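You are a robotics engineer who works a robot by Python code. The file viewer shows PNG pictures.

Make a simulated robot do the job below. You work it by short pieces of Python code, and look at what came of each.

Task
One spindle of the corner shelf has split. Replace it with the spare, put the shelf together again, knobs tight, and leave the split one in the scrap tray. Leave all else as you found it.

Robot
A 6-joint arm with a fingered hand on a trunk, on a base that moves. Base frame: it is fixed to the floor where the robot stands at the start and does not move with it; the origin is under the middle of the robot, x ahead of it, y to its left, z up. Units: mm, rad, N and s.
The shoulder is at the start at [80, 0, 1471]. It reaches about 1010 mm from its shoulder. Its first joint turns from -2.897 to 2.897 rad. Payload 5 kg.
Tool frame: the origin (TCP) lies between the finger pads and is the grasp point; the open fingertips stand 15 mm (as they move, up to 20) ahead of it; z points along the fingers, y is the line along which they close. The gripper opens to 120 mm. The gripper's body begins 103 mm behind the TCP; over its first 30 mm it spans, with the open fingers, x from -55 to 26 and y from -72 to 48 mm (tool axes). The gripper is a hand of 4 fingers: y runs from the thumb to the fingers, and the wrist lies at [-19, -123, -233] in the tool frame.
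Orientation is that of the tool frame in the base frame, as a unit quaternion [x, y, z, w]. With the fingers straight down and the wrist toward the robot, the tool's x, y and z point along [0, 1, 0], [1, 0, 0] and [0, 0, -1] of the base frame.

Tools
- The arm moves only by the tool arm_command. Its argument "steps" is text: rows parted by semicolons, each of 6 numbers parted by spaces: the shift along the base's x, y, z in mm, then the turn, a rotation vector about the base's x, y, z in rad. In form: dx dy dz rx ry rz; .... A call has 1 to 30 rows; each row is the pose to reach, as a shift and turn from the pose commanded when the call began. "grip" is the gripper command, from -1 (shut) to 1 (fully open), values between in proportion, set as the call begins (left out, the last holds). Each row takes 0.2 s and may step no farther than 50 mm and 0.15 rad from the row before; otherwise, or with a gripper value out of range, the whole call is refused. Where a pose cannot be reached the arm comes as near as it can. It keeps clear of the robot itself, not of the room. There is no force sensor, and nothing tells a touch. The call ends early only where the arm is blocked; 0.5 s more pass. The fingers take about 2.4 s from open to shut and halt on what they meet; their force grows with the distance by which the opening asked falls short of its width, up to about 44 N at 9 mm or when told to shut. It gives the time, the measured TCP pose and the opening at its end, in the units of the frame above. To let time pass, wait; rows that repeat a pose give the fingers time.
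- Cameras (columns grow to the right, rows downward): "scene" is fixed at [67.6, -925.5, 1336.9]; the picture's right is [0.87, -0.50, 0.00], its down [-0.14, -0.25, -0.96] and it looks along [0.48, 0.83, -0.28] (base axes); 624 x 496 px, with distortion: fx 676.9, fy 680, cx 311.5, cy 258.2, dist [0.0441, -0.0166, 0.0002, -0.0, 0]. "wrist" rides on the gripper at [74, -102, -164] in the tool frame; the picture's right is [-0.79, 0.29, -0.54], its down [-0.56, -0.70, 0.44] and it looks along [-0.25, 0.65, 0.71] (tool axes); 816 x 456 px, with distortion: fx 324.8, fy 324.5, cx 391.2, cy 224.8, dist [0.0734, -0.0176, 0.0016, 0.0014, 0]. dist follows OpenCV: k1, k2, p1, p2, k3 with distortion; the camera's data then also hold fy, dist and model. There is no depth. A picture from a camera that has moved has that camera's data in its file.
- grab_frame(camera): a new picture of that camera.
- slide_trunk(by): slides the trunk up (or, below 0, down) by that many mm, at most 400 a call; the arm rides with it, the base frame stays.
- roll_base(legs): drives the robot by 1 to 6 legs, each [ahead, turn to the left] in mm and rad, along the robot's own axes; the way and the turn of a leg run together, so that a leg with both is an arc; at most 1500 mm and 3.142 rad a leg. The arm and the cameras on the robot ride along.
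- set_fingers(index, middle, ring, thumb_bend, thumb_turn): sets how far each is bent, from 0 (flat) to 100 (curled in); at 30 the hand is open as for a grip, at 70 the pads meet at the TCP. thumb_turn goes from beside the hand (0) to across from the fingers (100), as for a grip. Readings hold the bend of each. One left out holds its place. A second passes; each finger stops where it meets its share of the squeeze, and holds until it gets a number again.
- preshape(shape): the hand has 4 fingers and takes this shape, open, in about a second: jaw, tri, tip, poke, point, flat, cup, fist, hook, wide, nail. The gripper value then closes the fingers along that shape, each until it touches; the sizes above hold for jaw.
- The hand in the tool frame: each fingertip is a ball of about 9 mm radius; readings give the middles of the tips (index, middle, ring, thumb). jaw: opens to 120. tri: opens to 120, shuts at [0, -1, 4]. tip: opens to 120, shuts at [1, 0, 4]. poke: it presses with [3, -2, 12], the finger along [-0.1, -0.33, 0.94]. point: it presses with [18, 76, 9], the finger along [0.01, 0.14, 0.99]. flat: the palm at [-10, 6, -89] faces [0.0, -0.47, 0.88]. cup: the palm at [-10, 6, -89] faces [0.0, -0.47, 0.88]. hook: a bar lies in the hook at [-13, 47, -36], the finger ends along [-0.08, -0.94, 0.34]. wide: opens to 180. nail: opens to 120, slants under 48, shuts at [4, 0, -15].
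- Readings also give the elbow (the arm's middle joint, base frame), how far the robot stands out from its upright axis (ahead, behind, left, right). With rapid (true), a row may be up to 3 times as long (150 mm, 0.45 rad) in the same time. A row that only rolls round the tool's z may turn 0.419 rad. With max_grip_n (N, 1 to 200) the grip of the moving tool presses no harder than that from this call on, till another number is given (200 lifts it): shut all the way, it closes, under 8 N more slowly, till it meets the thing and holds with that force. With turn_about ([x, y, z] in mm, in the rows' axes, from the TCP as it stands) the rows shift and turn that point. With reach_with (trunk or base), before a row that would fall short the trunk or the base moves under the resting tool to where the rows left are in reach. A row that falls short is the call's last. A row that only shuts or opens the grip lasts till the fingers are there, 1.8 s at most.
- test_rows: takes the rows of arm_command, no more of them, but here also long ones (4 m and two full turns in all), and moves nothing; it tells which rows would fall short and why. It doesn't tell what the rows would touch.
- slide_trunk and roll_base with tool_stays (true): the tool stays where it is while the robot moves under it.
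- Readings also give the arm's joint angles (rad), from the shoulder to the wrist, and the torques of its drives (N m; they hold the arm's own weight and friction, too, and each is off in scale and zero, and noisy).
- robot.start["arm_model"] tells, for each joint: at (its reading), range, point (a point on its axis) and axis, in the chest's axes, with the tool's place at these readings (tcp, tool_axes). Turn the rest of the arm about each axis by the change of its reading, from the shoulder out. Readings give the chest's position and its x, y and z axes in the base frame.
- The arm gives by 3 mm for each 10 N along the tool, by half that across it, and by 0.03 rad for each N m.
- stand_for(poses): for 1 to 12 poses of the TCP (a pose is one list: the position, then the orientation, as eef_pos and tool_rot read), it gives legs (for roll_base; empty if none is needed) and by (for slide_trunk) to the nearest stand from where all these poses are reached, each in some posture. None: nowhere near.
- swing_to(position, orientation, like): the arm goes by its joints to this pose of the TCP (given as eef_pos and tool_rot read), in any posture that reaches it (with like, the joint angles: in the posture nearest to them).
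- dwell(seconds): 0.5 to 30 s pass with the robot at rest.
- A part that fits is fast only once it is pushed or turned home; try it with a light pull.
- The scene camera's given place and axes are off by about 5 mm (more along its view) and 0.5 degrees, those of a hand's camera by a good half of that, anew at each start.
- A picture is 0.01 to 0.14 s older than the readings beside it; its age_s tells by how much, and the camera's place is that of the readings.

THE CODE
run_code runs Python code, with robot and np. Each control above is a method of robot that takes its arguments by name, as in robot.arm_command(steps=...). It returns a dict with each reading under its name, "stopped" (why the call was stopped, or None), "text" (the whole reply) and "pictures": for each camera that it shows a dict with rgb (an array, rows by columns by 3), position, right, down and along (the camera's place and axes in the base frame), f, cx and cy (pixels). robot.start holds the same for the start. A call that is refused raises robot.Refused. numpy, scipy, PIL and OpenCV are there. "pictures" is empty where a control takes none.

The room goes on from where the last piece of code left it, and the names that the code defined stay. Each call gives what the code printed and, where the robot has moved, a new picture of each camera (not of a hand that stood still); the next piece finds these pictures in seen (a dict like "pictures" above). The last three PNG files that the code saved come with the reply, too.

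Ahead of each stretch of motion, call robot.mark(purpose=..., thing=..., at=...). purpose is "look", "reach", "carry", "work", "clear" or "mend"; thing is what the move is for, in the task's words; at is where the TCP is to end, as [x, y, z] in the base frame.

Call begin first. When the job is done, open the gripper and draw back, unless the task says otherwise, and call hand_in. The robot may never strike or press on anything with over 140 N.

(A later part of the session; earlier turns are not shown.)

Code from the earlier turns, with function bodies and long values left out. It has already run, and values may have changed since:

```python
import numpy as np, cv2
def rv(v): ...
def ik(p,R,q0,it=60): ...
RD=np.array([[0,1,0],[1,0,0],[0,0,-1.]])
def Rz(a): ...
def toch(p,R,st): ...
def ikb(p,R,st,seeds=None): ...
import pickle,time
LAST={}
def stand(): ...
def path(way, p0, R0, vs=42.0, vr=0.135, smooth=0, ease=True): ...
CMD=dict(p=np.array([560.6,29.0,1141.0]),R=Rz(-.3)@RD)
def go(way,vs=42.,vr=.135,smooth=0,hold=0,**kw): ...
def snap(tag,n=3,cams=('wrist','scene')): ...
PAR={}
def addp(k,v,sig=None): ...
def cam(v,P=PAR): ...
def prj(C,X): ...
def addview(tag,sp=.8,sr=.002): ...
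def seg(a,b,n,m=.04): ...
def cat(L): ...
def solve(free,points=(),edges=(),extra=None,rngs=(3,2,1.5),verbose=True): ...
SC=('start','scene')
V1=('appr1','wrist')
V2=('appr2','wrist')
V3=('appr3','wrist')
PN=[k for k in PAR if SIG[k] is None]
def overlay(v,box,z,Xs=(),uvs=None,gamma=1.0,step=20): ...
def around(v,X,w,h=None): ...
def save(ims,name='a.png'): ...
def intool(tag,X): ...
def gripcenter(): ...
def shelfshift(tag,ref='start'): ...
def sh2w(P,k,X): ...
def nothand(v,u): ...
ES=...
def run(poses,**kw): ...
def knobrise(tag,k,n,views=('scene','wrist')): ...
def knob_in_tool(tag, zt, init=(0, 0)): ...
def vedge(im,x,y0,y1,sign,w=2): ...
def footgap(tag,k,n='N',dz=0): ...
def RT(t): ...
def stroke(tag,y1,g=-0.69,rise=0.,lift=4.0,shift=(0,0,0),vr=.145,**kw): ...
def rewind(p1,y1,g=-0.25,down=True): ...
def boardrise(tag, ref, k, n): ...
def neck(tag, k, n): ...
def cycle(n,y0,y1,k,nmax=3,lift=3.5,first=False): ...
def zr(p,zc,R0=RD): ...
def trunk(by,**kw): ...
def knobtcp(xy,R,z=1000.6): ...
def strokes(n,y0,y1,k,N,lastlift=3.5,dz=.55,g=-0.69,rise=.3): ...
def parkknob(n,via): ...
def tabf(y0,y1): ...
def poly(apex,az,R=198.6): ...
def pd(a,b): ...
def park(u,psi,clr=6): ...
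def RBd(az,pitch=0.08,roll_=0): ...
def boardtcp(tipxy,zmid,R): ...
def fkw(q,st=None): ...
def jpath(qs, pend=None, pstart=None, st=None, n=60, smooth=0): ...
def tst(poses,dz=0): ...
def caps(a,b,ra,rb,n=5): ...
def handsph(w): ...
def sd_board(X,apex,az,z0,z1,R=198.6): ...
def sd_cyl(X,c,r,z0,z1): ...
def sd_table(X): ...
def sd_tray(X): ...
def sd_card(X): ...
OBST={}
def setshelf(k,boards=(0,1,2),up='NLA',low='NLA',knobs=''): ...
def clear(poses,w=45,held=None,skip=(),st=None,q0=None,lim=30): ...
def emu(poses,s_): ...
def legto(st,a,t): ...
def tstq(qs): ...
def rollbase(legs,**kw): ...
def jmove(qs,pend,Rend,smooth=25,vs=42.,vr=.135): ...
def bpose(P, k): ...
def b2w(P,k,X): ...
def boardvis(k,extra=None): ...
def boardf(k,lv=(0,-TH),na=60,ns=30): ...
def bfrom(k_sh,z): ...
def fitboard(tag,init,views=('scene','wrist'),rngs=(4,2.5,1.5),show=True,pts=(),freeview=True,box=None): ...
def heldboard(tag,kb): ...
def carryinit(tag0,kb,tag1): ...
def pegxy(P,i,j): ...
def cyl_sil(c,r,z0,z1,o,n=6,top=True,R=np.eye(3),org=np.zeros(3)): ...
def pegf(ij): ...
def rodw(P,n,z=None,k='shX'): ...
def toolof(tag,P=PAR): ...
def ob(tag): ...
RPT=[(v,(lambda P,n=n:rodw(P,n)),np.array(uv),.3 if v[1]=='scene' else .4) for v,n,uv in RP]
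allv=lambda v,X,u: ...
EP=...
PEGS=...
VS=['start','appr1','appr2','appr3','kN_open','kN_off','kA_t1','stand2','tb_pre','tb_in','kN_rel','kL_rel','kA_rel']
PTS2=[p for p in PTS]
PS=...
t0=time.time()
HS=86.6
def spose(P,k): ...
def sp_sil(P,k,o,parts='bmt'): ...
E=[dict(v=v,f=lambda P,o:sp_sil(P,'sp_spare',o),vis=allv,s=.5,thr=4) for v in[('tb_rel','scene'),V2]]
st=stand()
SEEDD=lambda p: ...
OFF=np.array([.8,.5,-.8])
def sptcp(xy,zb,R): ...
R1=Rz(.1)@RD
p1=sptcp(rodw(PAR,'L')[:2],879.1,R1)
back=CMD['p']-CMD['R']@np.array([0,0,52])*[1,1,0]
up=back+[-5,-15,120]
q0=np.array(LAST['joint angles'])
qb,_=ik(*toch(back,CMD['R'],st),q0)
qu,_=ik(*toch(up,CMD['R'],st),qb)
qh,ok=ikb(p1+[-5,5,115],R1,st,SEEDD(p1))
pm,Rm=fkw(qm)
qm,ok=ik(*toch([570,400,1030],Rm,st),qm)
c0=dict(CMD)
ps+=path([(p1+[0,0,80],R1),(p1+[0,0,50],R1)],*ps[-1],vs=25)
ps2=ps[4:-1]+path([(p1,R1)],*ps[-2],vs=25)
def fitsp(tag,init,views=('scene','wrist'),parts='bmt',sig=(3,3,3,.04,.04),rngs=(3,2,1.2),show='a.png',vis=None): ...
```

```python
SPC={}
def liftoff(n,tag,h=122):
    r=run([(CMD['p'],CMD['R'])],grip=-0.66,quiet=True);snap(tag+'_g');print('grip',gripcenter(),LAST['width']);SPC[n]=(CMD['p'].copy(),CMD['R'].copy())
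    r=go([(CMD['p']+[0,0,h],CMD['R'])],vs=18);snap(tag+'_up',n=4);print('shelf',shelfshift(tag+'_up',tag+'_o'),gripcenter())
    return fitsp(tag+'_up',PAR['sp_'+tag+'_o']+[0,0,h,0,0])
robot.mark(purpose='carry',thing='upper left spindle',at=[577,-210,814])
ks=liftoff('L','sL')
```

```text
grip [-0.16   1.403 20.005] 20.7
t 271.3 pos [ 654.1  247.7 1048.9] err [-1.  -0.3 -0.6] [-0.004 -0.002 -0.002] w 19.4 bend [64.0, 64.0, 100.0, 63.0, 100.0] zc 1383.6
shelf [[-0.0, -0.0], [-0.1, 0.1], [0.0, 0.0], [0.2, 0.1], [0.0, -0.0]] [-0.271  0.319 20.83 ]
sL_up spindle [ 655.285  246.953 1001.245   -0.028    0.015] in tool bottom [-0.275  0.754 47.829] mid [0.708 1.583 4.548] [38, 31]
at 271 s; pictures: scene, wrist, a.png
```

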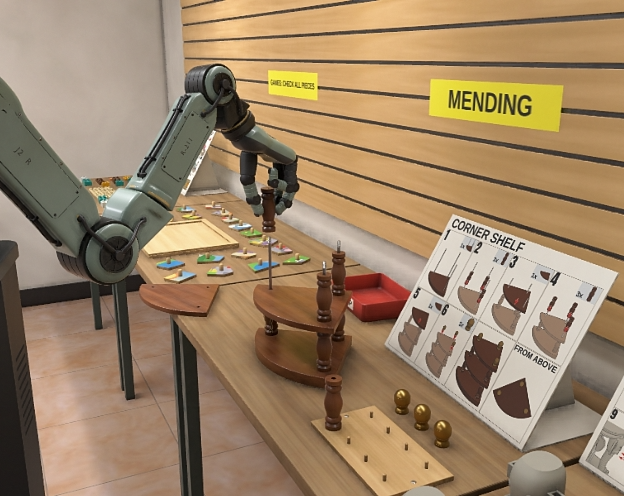

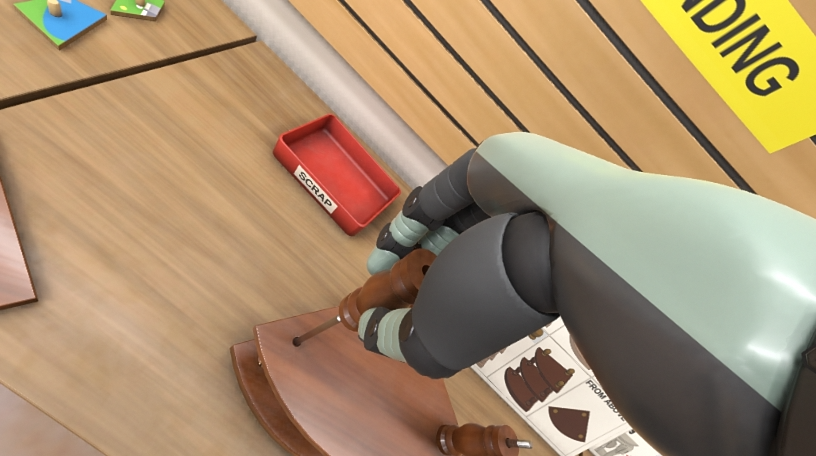

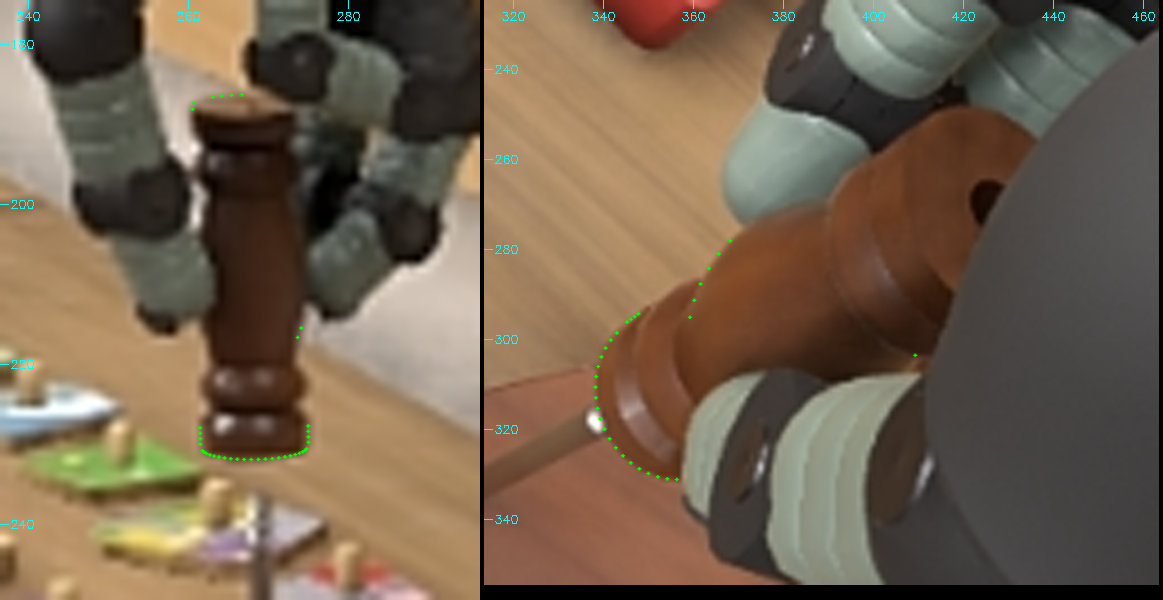

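```python
CORE=np.zeros((456,816),np.uint8);cv2.fillPoly(CORE,[np.array([(468,160),(490,133),(540,133),(816,218),(816,456),(440,400),(405,345),(408,310),(415,283),(430,258),(470,222)])],1)
_nothand=nothand
def fitsp(tag,init,views=('scene','wrist'),parts='bmt',sig=(3,3,3,.04,.04),rngs=(3,2,1.2),show='a.png',extraX=None):
    k='sp_'+tag;addp(k,init,list(sig))
    if 'v_'+tag not in PAR: addview(tag,.7)
    def vs(v,X,u):
        ok=nothand(v,u);org,R=spose(PAR,k);Xl=(X-org)@R
        if v[1]=='wrist':
            ui=np.clip(u.round().astype(int),0,[815,455]);Xin=org+(Xl*[.8,.8,1])@R.T;uin=np.clip(prj(cam(v),Xin).round().astype(int),0,[815,455]);im=ob(v[0])['wrist']['rgb'].astype(int);c=im[uin[:,1],uin[:,0]]
            ok|=(Xl[:,2]>HS-8)&(CORE[ui[:,1],ui[:,0]]==0)&(c[:,0]-c[:,1]>15)
            o=cam(v)[0];d=o-X;d/=np.linalg.norm(d,axis=1)[:,None];S=((X[:,None]+d[:,None]*np.arange(3,120,1.5)[None,:,None])-org)@R
            rr=np.where(np.abs(S[...,2]-HS/2)<17,PAR['spd'][1]-(S[...,2]-HS/2)**2/(2*PAR['spd'][2]),np.where(np.abs(S[...,2]-HS/2)>26,12.8,10));ok&=~((np.hypot(S[...,0],S[...,1])<rr-.15)&(S[...,2]>0)&(S[...,2]<HS)).any(1)
        return ok
    E=[dict(v=(tag,c),f=lambda P,o:sp_sil(P,k,o,parts),vis=vs,s=.5 if c=='scene' else .8,thr=4,k=1 if c=='scene' else 2) for c in views]
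    M=solve([k]+(['v_'+tag] if len(views)>1 else []),(),E,rngs=rngs,verbose=False)
    org,R=spose(PAR,k);print(tag,'spindle',PAR[k],'in tool bottom',intool(tag,org),'mid',intool(tag,org+R[:,2]*HS/2),[int(m[2].sum()) for m in M],'tool-cmd',toolof(tag)[0]-ob(tag)['cmd'][0])
    if show:
        ims=[]
        for e,m in zip(E,M):
            X=e['f'](PAR,cam(e['v'])[0])[0];w=60 if e['v'][1]=='scene' else 150
            ims.append(overlay(e['v'],around(e['v'],org+R[:,2]*(30 if w==60 else 45),w,int(w*1.3) if w==60 else 135),8 if w==60 else 4.5,[X[m[2]]]+([] if extraX is None else [extraX(cam(e['v'])[0])])))
        save(ims,show)
    return k
ks=fitsp('sL_up',PAR['sp_sL_o']+[-1,-1,122,0,0],show=None)
def spcarry(tag0,tag1):
    org,R=spose(PAR,'sp_'+tag0);p0,R0=toolof(tag0);p1,R1=toolof(tag1);M=R1@R0.T;ax=M@R[:,2];return np.r_[p1+M@(org-p0),-ax[1],ax[0]]
def heldsp(tag):
    org,R=spose(PAR,'sp_'+tag);return np.c_[intool(tag,org+np.linspace(13,HS-13,6)[:,None]*R[:,2]),np.full(6,15)]
PEG=dict(L=(2,0),N=(1,1),A=(3,1));PEGYAW=dict(L=-.35,N=-.2,A=-.4);PEGTOP=PAR['pb'][3]+PAR['pbd'][3]
def topeg(n,via):
    tag='s'+n;R=Rz(PEGYAW[n])@RD;b=intool(tag+'_up',PAR['sp_'+tag+'_up'][:3]);pg_=pegxy(PAR,*PEG[n]);p=np.r_[pg_,PEGTOP+7]-R@b-OFF
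    ps=path([(CMD['p']+[0,0,14],CMD['R'])]+via+[(p+[0,12,170],R),(p+[0,0,70],R),(p,R)],CMD['p'],CMD['R'],smooth=40);clear(ps,20,held=heldsp(tag+'_up'),skip=('sh_rod'+n,),lim=30)
    run(ps);snap(tag+'_ov',n=4)
    k=fitsp(tag+'_ov',spcarry(tag+'_up',tag+'_ov'),extraX=lambda o:pegf([PEG[n]])(PAR,o)[0][::2]);d=np.r_[pg_,PEGTOP]-PAR[k][:3];print('peg top - foot',d);return d
setshelf('shX',boards=(0,1),up='NA')
d=topeg('L',[(np.array([605,20,1065.]),Rz(-.1)@RD)])
```

```text
sL_up spindle [ 655.437  246.954 1001.375   -0.021   -0.007] in tool bottom [-0.228  0.895 47.815] mid [0.568 0.747 4.523] [35, 38] tool-cmd [-0.596 -0.711 -0.311]
rows 17 bad 0 margin [1.03 1.33 0.35 2.71 0.04 2.76] min|q6| 1.28 maxdq 0.11
{'table': (21, 16, [0, 1, 35])}
t 275.2 pos [ 573.6 -210.4  832.7] err [-2.3 -0.9  0.8] [-0.007  0.003 -0.003] w 20.4 bend [64.0, 64.0, 96.0, 62.0, 100.0] zc 1383.6
sL_ov spindle [ 574.357 -209.584  782.636    0.017    0.009] in tool bottom [ 0.83   0.568 49.086] mid [0.062 1.2   5.797] [40, 49] tool-cmd [-2.259 -0.411 -0.165]
peg top - foot [ 3.09   0.056 -6.361]
at 275 s; pictures: scene, wrist, a.png
```

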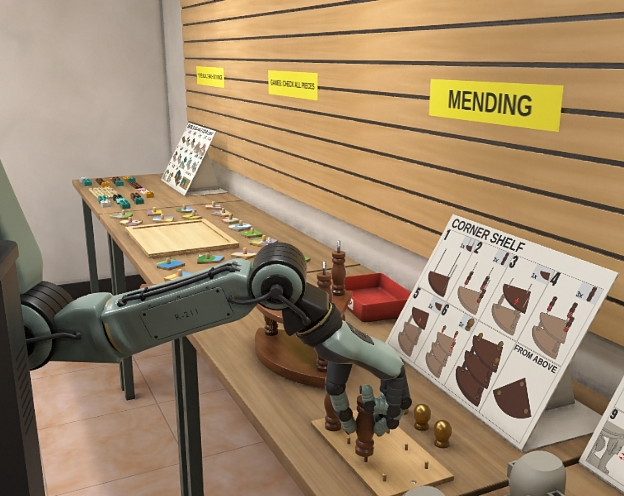

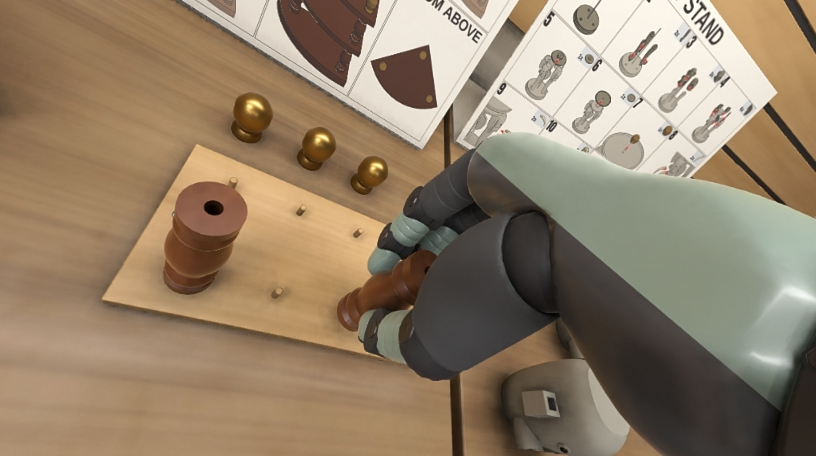

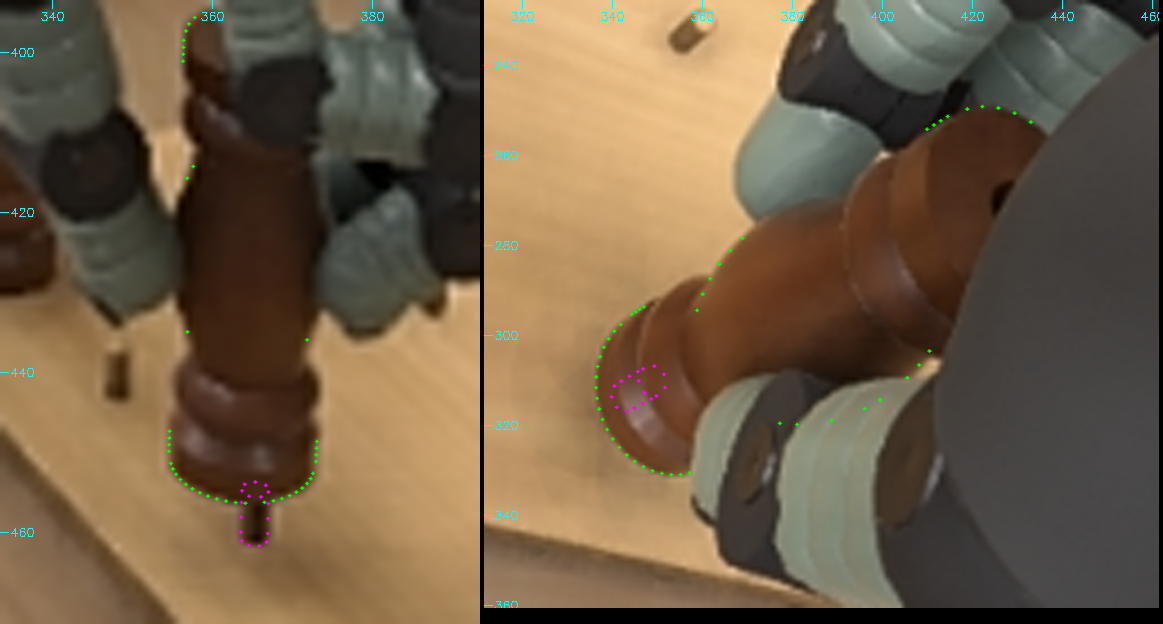

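```python
def seat(tag,prev,d,target,zend,extraX,tol=.75,gap=2.0,vs=5,tries=2):
    # d: target top minus foot, as last measured in snapshot prev
    for i in range(tries):
        if np.linalg.norm(d[:2])<=tol*.7 and i==0: break
        run([(CMD['p']+[d[0],d[1],min(d[2]+gap,0)],CMD['R'])],quiet=True);t=tag+'_c%d'%i;snap(t,n=4)
        k=fitsp(t,spcarry(prev,t),extraX=extraX,rngs=(2,1.2));prev=t;d=target-PAR[k][:3];print('  offset',d)
        if np.linalg.norm(d[:2])<=tol: break
    if np.linalg.norm(d[:2])>tol*1.5: print('not aligned');return prev
    foot=target[2]-d[2];p0=CMD['p']+[d[0]*.6,d[1]*.6,0]
    ps=path([(p0+[0,0,d[2]-5],CMD['R'])],CMD['p'],CMD['R'],vs=3,ease=False)
    r=run(ps+path([(p0+[0,0,zend-foot],CMD['R'])],*ps[-1],vs=vs)) if zend-foot<d[2]-5.5 else run(ps)
    t=tag+'_in';snap(t,n=3);k=fitsp(t,spcarry(prev,t),sig=(2,2,5,.04,.04),rngs=(4,2,1.2),show='b.png');print(r['joint torques']);return t
t=seat('sL','sL_ov',d,np.r_[pegxy(PAR,*PEG['L']),PEGTOP],PAR['pb'][3]-.6,lambda o:pegf([PEG['L']])(PAR,o)[0][::2])
```

```text
sL_c0 spindle [ 578.005 -209.04   778.501    0.014    0.006] in tool bottom [ 0.979  0.347 48.612] mid [0.242 0.887 5.322] [42, 48] tool-cmd [-1.648 -0.073 -0.412]
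  offset [-0.558 -0.488 -2.226]
t 277.3 pos [ 578.5 -210.2  814.6] err [-0.1 -0.5  0.1] [-0.007 -0.    -0.003] w 20.4 bend [64.0, 64.0, 96.0, 62.0, 100.0] zc 1383.1
sL_in spindle [ 578.922 -209.629  765.856    0.009    0.009] in tool bottom [ 0.825  0.105 48.41 ] mid [0.352 0.755 5.117] [41, 47] tool-cmd [-0.145 -0.333 -0.257]
[0.26, 21.55, -0.18, 7.85, 0.32, 1.71, 0.13]
at 277 s; pictures: scene, wrist, a.png, b.png
```

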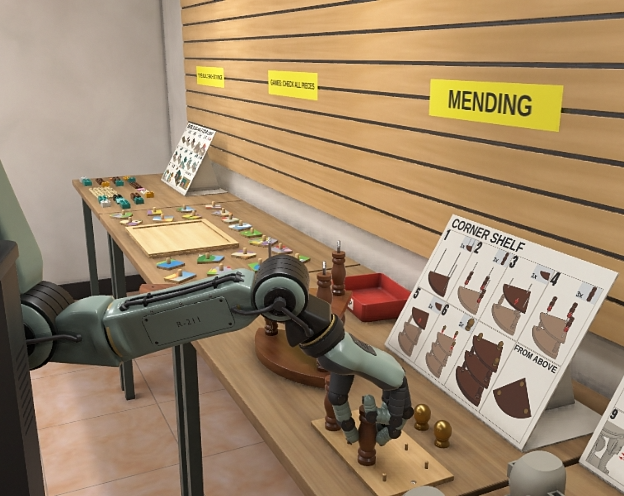

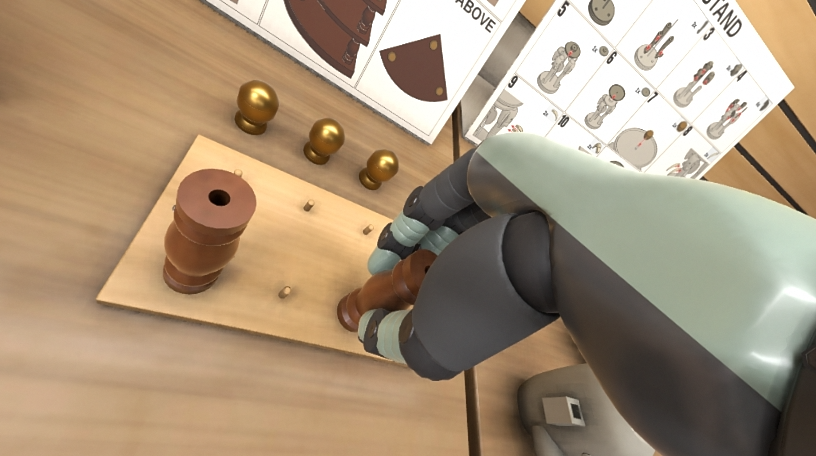

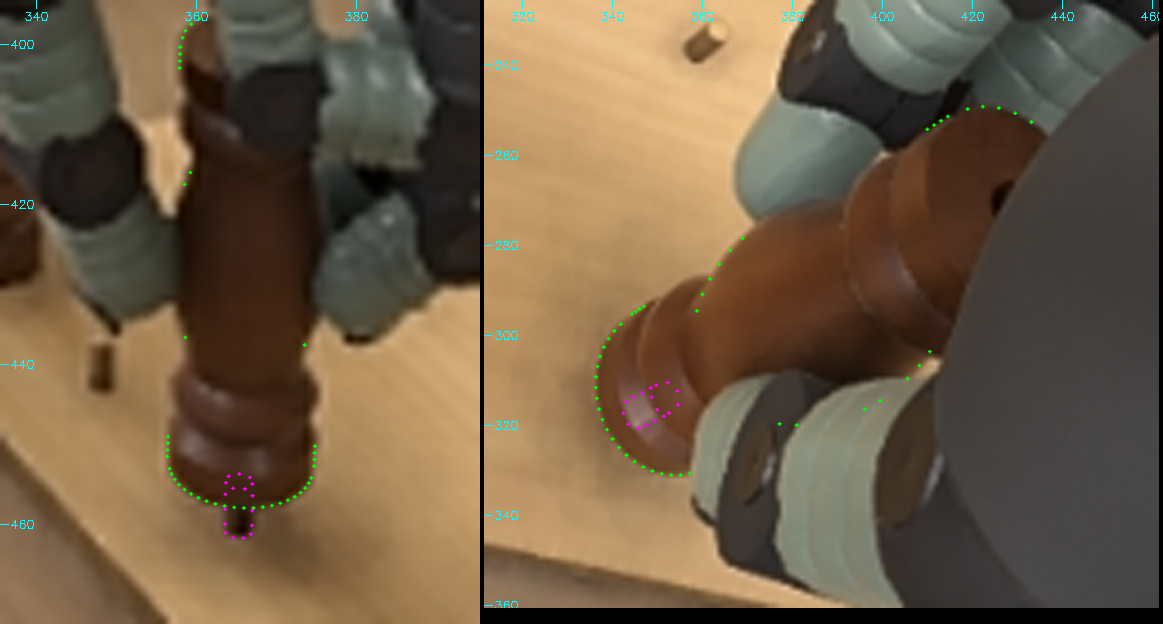

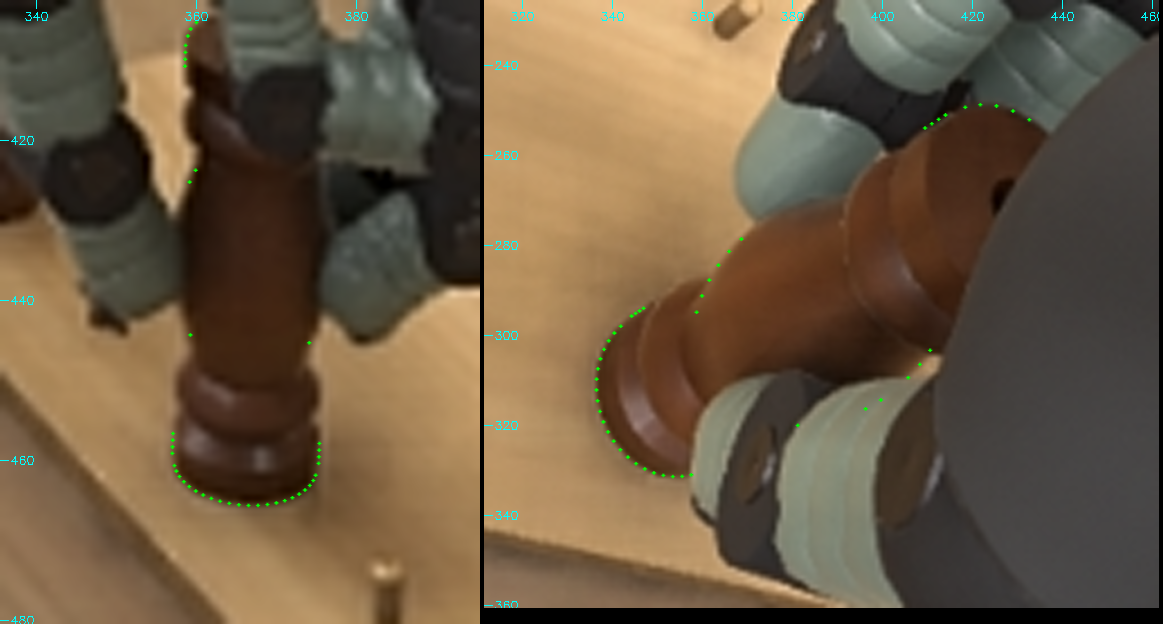

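```python
SPP={}
def letgo(n,tag,g=-0.18):
    SPP[n]=(CMD['p'].copy(),CMD['R'].copy());robot.mark(purpose='clear',thing='spindle',at=(CMD['p']+[0,0,70]).round().tolist())
    run([(CMD['p'],CMD['R'])],grip=g,quiet=True);snap(tag+'_rel')
    OBST['peg'+n]=lambda X,c=pegxy(PAR,*PEG[n]):sd_cyl(X,c,14.5,766,853)
def torod(n,yaw,via):
    R=Rz(yaw)@RD;p=sptcp(rodw(PAR,n)[:2],879.1,R)+[.4,0,0]
    robot.mark(purpose='reach',thing='upper spindle',at=p.round().tolist())
    ps=path([(CMD['p']+[0,0,75],CMD['R'])]+via+[(p+[0,0,115],R),(p+[0,0,75],R)],CMD['p'],CMD['R'],smooth=30)[:-1];ps+=path([(p,R)],*ps[-1],vs=25)
    clear(ps,48,lim=22);run(ps);snap('s%s_o'%n)
    return fitsp('s%s_o'%n,np.r_[rodw(PAR,n)[:2],879.1,0,0],sig=(1,1,.5,.005,.005),show=None)
letgo('L','sL')
torod('N',0.0,[(np.array([600,-130,1010.]),Rz(-.2)@RD)])
robot.mark(purpose='carry',thing='upper near spindle',at=[652,-164,814])
ks=liftoff('N','sN');setshelf('shX',boards=(0,1),up='A')
d=topeg('N',[])
```

```text
rows 16 bad 0 margin [1.03 1.34 0.49 2.71 0.18 2.76] min|q6| 1.28 maxdq 0.11
{'sh_rodN': (21, 15, [11, 34, -77]), 'sh_upN': (9, 13, [11, 33, 5]), 'pegL': (7, 0, [0, -33, 3])}
t 282.4 pos [663.1  51.5 926.2] err [ 0.4  1.7 -1.3] [-0.001 -0.007  0.   ] w 47.9 bend [53.0, 53.0, 95.0, 55.0, 100.0] zc 1383.0
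sN_o spindle [664.452  50.522 879.017   0.005   0.001] in tool bottom [ 0.198  1.058 47.501] mid [-0.088  1.39   4.203] [59, 57] tool-cmd [ 0.4    0.562 -0.99 ]
grip [-1.665  1.495 20.071] 20.4
t 286.2 pos [ 660.3   51.2 1049.6] err [-2.4  1.4  0.1] [-0.001 -0.007 -0.004] w 18.9 bend [64.0, 64.0, 100.0, 63.0, 100.0] zc 1383.0
shelf [[-0.0, -0.0], [0.1, -0.1], [-0.1, -0.0], [-0.1, -0.0], [0.0, 0.0]] [-0.603  0.454 20.569]
sN_up spindle [ 662.492   50.312 1001.568   -0.013    0.012] in tool bottom [-0.965  0.626 48.345] mid [-0.43   1.448  5.056] [39, 41] tool-cmd [-1.142  1.496  0.406]
rows 11 bad 0 margin [1.16 1.45 0.53 2.69 0.14 2.73] min|q6| 1.24 maxdq 0.1
{'table': (21, 10, [-1, 1, 35])}
t 289.1 pos [ 648.8 -164.1  833.1] err [-2.  -1.   0.7] [-0.006 -0.002  0.   ] w 21.5 bend [65.0, 64.0, 98.0, 63.0, 100.0] zc 1383.0
sN_ov spindle [ 650.713 -165.705  784.551    0.       0.008] in tool bottom [-0.5    0.879 48.464] mid [-0.62   1.395  5.168] [44, 42] tool-cmd [-0.988 -1.708  0.59 ]
peg top - foot [ 1.308  2.035 -8.277]
at 289 s; pictures: scene, wrist, a.png
```

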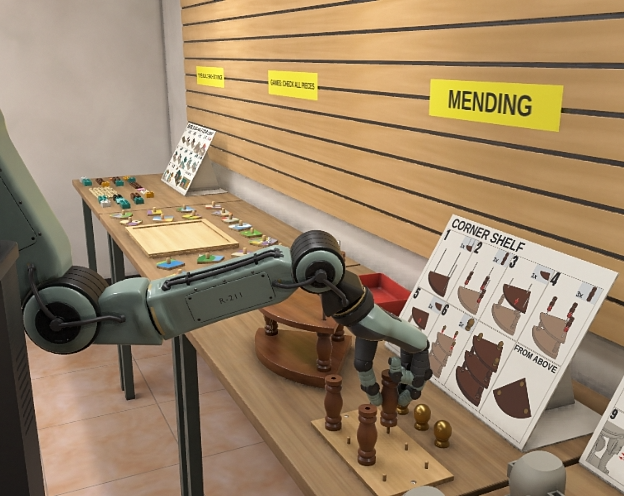

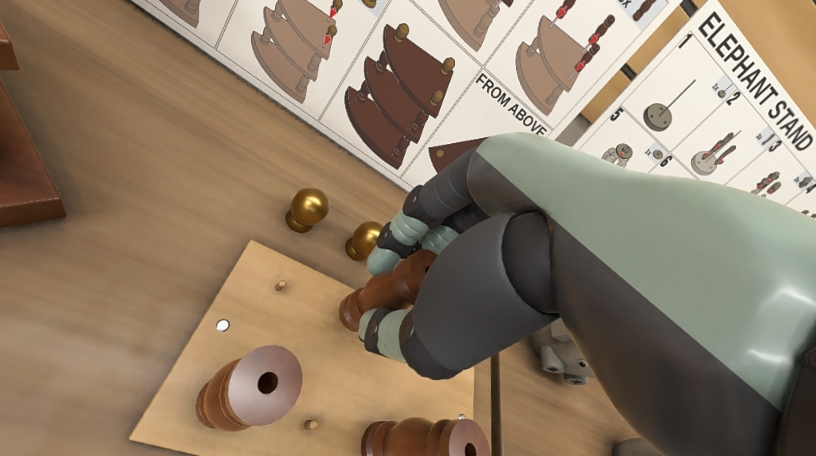

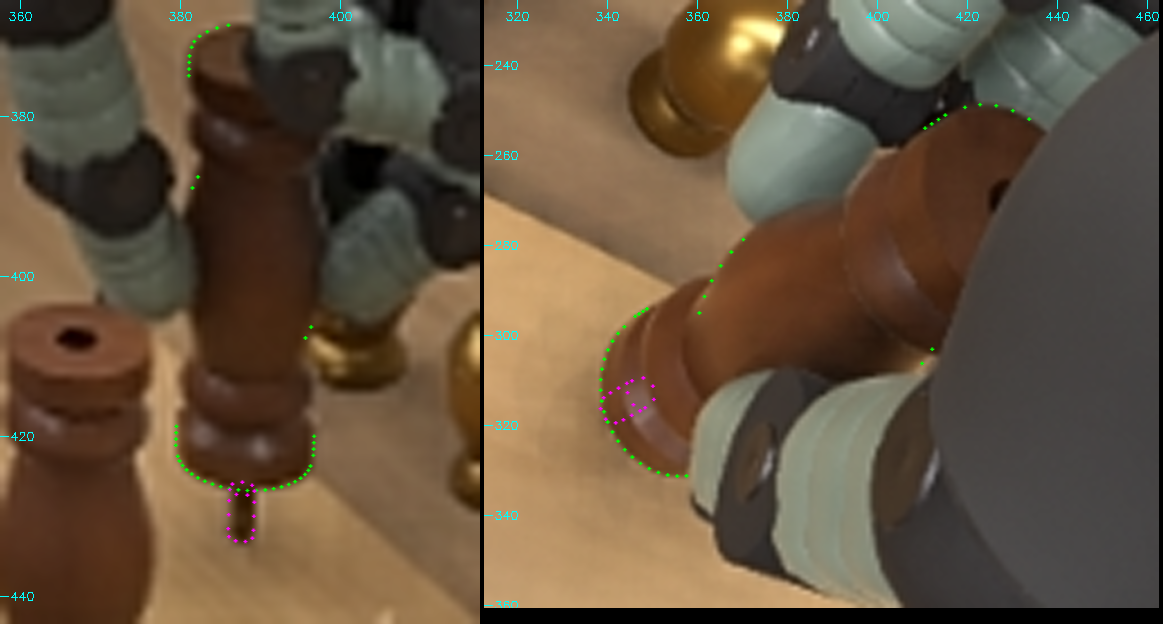

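```python
def pbf(P,o):
    FL,BL,BR=P['FL'],P['BL'],P['BR'];FR=FL+BR-BL
    return cat([seg(FL,BL,25),seg(BL,BR,40),seg(FL,FR,40)])
def occl(v,X,skip=()):
    o=cam(v)[0];d=o-X;L_=np.linalg.norm(d,axis=1)[:,None];S=(X[:,None]+(d/L_)[:,None]*np.arange(4,260,3.)[None,:,None]).reshape(-1,3);h=np.zeros(len(S),bool)
    for n,f_ in OBST.items():
        if n in('table','card','tray','eleph')+tuple(skip): continue
        h|=f_(S)<(-.3 if '_b' in n or n.endswith('b') else 1.5)
    return ~h.reshape(len(X),-1).any(1)
ANCH=[lambda tag:dict(v=(tag,'wrist'),f=pbf,vis=lambda v,X,u:nothand(v,u)&occl(v,X),s=1.2,thr=5,k=1.5)]
_solve=solve
def fitsp2(tag,init,anch,**kw):
    global solve
    def solve(free,points=(),edges=(),**k2): return _solve(free,points,list(edges)+[a(tag) for a in anch],**k2)
    try: return _fitsp(tag,init,**kw)
    finally: solve=_solve
_fitsp=fitsp
def fitsp(tag,init,**kw): return fitsp2(tag,init,ANCH if init[2]<820 else ANCH2,**kw)
ANCH2=[]
k_=fitsp('sN_ov',PAR['sp_sN_ov'],show=None);d=np.r_[pegxy(PAR,*PEG['N']),PEGTOP]-PAR[k_][:3];print(d,PAR['v_sN_ov'])
t=seat('sN','sN_ov',d,np.r_[pegxy(PAR,*PEG['N']),PEGTOP],PAR['pb'][3]-.6,lambda o:pegf([PEG['N']])(PAR,o)[0][::2])
```

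```text
sN_ov spindle [ 650.451 -165.845  784.568    0.001    0.008] in tool bottom [-0.44  0.88 48.3 ] mid [-0.601  1.373  5.003] [42, 42, 46] tool-cmd [-1.223 -1.894  0.443]
[ 1.57   2.175 -8.294] [ 0.55  -0.483  0.198 -0.     0.     0.   ]
sN_c0 spindle [ 651.717 -164.745  777.294   -0.04     0.017] in tool bottom [-2.378  0.746 48.482] mid [-0.738  1.248  5.216] [43, 43, 43] tool-cmd [-0.988 -1.082 -0.364]
  offset [ 0.303  1.074 -1.019]
sN_c1 spindle [ 653.703 -162.171  777.355   -0.017   -0.002] in tool bottom [-1.263  1.358 49.426] mid [-0.814  1.267  6.128] [42, 42, 42] tool-cmd [-0.15  -0.515  0.643]
  offset [-1.683 -1.499 -1.081]
not aligned
at 291 s; pictures: scene, wrist, a.png
```

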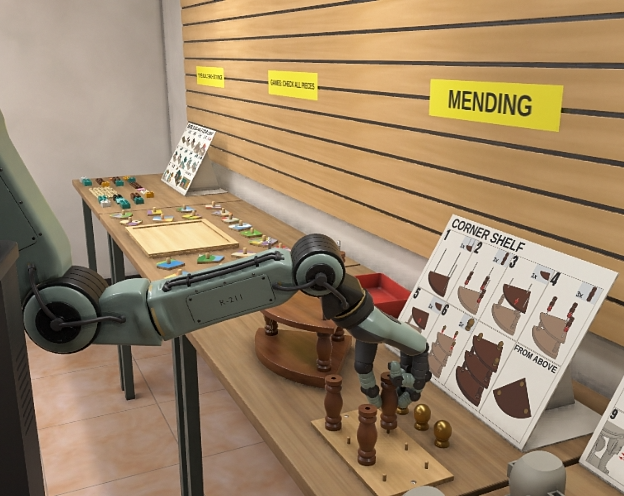

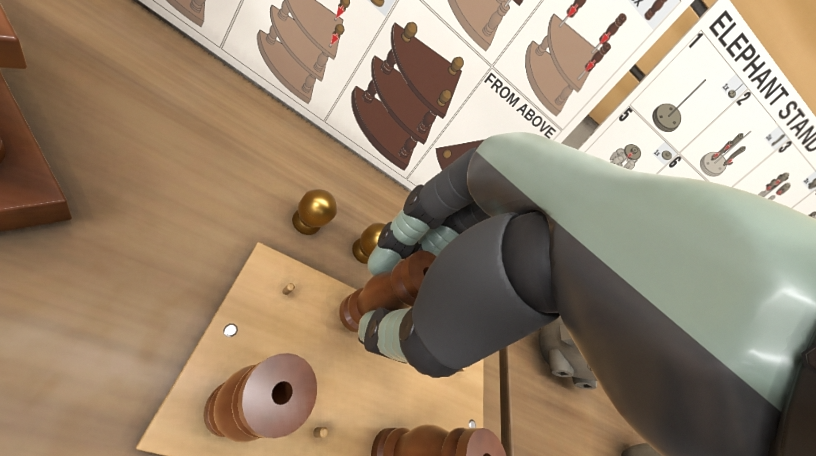

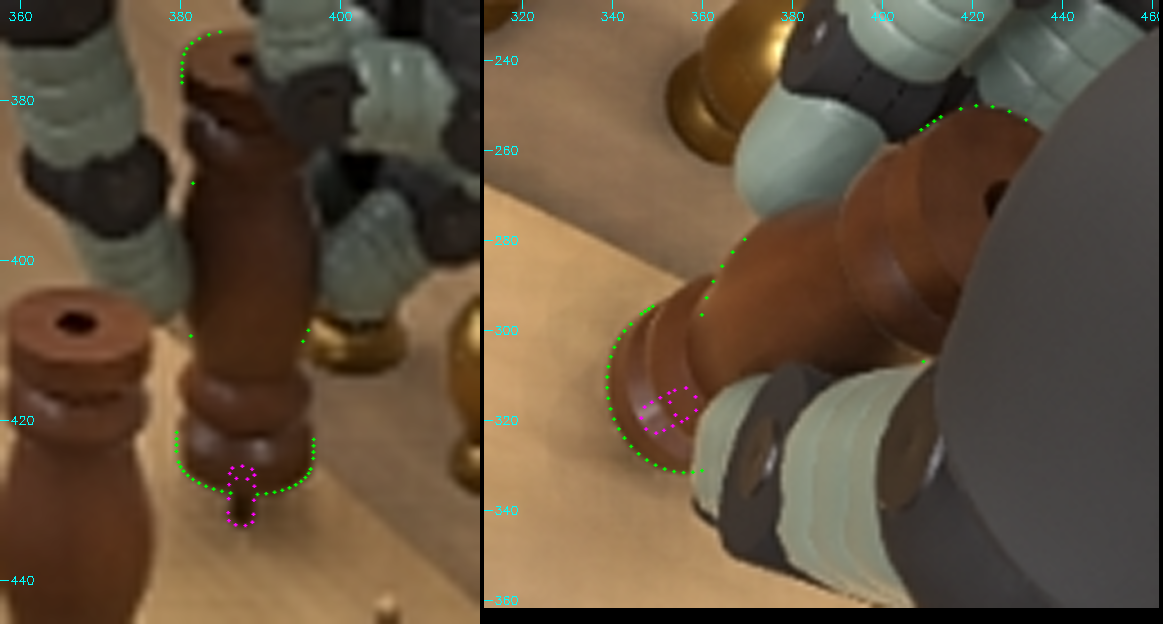

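```python
for t in('sN_up','sN_ov','sN_c0','sN_c1'): print(t,ob(t)['r']['fingertips'],ob(t)['r']['eef_pos'],np.round(ob(t)['cmd'][0],1),ob(t)['r']['width'])
save([overlay((t,'wrist'),(330,240,440,340),4.5,step=20) for t in('sN_ov','sN_c0','sN_c1')],'a.png')
save([overlay((t,'scene'),(370,365,410,440),10,step=10) for t in('sN_ov','sN_c0','sN_c1')],'b.png')
```

```text
sN_up [[11.2, 17.3, 5.5], [-11.5, 17.9, 4.3], [-33.0, -7.3, -75.9], [0.2, -20.6, 2.4]] [660.3, 51.2, 1049.6] [ 662.7   49.8 1049.5] 18.9
sN_ov [[11.8, 18.3, 3.8], [-12.6, 18.0, 4.0], [-33.6, -6.6, -70.5], [-0.2, -20.3, 2.6]] [648.8, -164.1, 833.1] [ 650.8 -163.1  832.4] 21.5
sN_c0 [[11.1, 17.0, 4.8], [-12.6, 18.0, 4.0], [-33.0, -7.0, -72.6], [0.5, -21.3, 5.3]] [652.7, -162.1, 825.1] [ 652.4 -160.9  826.1] 19.3
sN_c1 [[10.8, 18.4, 4.8], [-12.4, 19.2, 4.1], [-33.1, -7.1, -68.0], [0.0, -22.3, 3.7]] [653.2, -160.8, 826.9] [ 652.7 -159.9  826.1] 19.7
at 291 s; pictures: a.png, b.png
```

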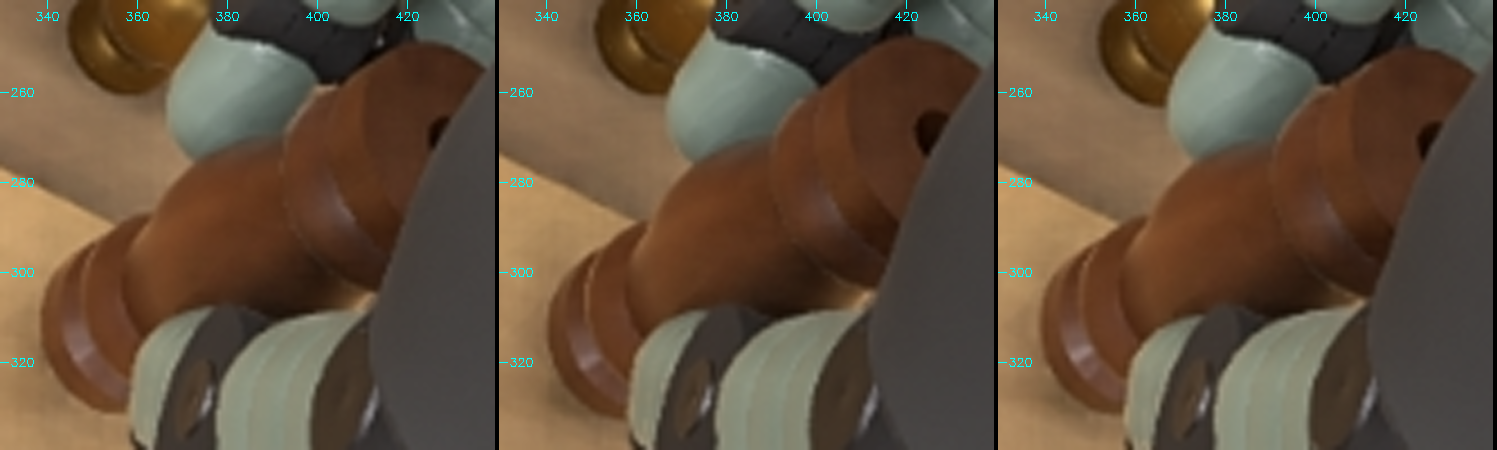

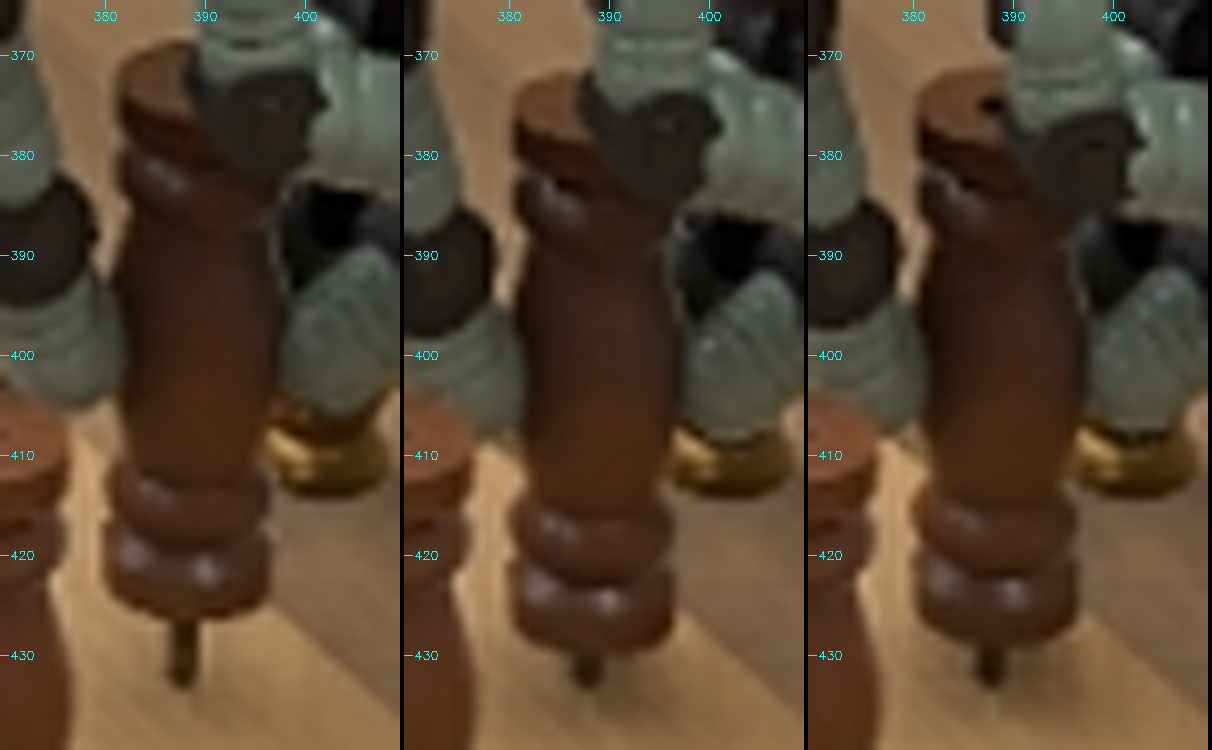

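```python
run([(CMD['p']+[-1.3,-1.2,1.0],CMD['R'])],quiet=True);snap('sN_c2',n=4)
ex=lambda o:pegf([PEG['N']])(PAR,o)[0][::2];tg=np.r_[pegxy(PAR,*PEG['N']),PEGTOP]
k_=fitsp('sN_c2',spcarry('sN_c1','sN_c2'),extraX=ex,rngs=(2,1.2));d=tg-PAR[k_][:3];print(d,LAST['fingertips'])
def pushin(tag,prev,d,foot,zend,vs=5,first=5):
    p0=CMD['p']+[d[0]*.7,d[1]*.7,0]
    ps=[(p0,CMD['R'])] if np.linalg.norm(d[:2])>.5 else []
    ps+=path([(p0+[0,0,max(d[2]-first,zend-foot)],CMD['R'])],p0,CMD['R'],vs=2.6,ease=False)
    if zend-foot<d[2]-first-.3: ps+=path([(p0+[0,0,zend-foot],CMD['R'])],*ps[-1],vs=vs)
    r=run(ps);t=tag+'_in';snap(t,n=3);k=fitsp(t,spcarry(prev,t),sig=(2,2,5,.04,.04),rngs=(4,2,1.2),show='b.png');print(r['joint torques']);return t
if np.linalg.norm(d[:2])<1.3: t=pushin('sN','sN_c2',d,PAR[k_][2],PAR['pb'][3]-.6)
```

```text
sN_c2 spindle [ 650.559 -164.371  778.401   -0.044    0.042] in tool bottom [-2.485 -0.121 48.916] mid [-0.506  1.481  5.691] [45, 45, 45] tool-cmd [-0.346 -0.613  0.178]
[ 1.462  0.7   -2.127] [[12.8, 17.0, 4.4], [-12.4, 19.2, 4.1], [-32.9, -7.3, -71.0], [0.3, -20.0, 2.9]]
at 291 s; pictures: scene, wrist, a.png
```

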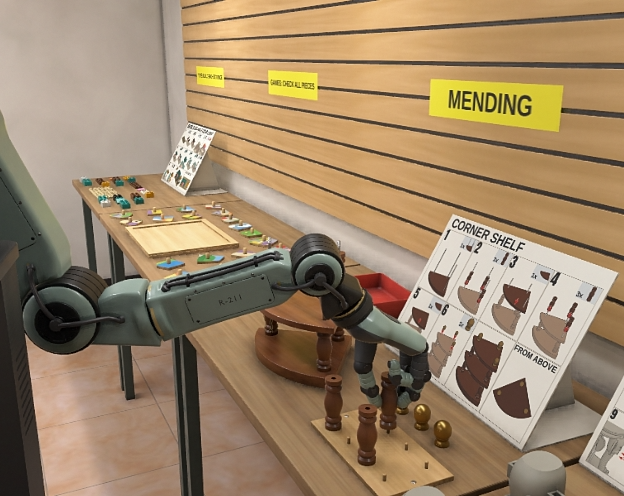

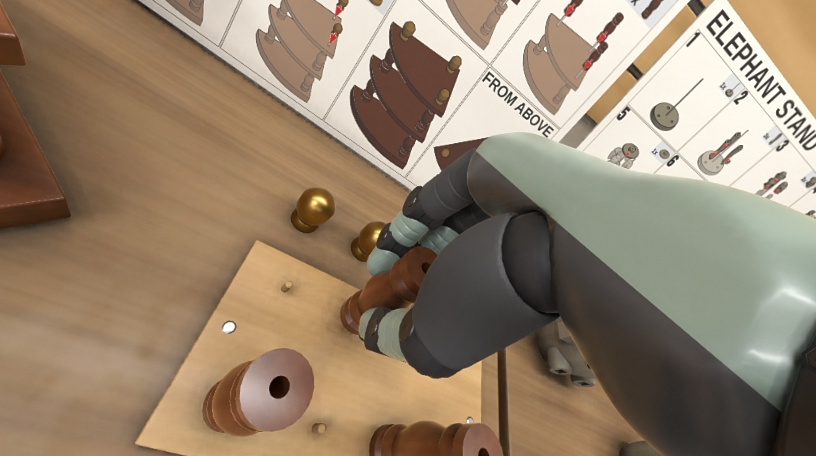

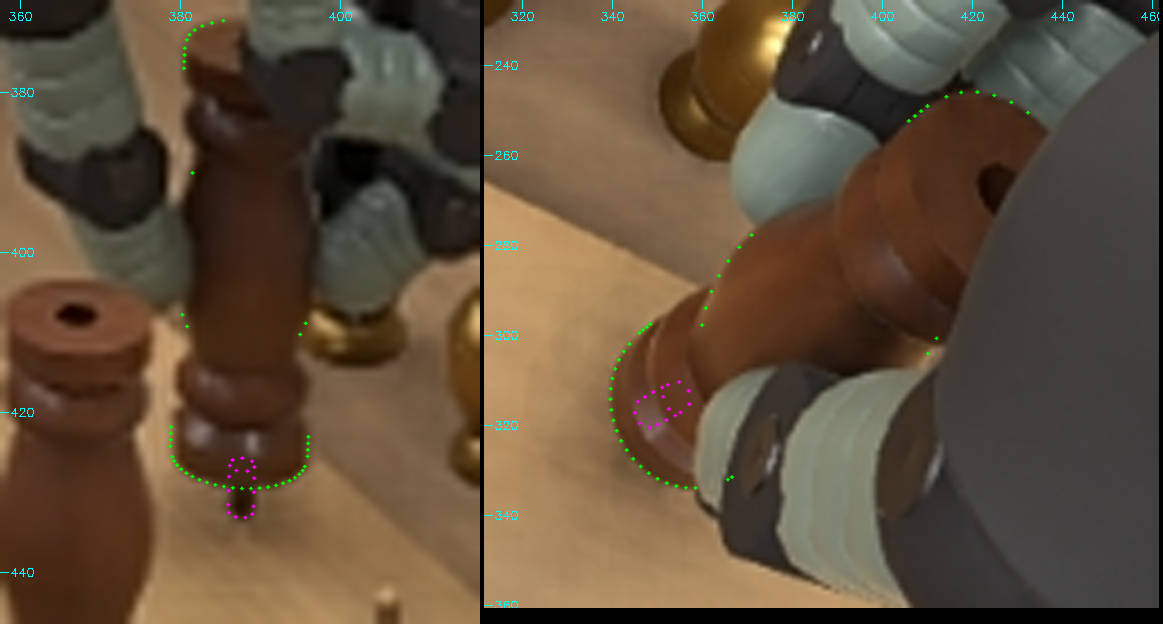

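```python
t=pushin('sN','sN_c2',d*[.7,.7,1],PAR[k_][2],PEGTOP-4);print(LAST['fingertips'])
```

```text
t 292.4 pos [ 651.3 -160.4  820.2] err [-0.8  0.3 -0.8] [-0.006 -0.002  0.   ] w 19.2 bend [64.0, 63.0, 97.0, 63.0, 100.0] zc 1383.0
sN_in spindle [ 650.662 -163.176  771.068   -0.034    0.021] in tool bottom [-2.407  0.169 49.665] mid [-0.98   0.918  6.395] [46, 45, 43] tool-cmd [-1.222  0.193 -0.279]
[0.24, 25.3, -0.88, 8.58, 0.47, 1.64, 0.04]
[[11.2, 17.0, 4.7], [-12.4, 19.2, 4.1], [-32.4, -8.5, -68.0], [0.2, -22.0, 3.6]]
at 292 s; pictures: scene, wrist, b.png
```

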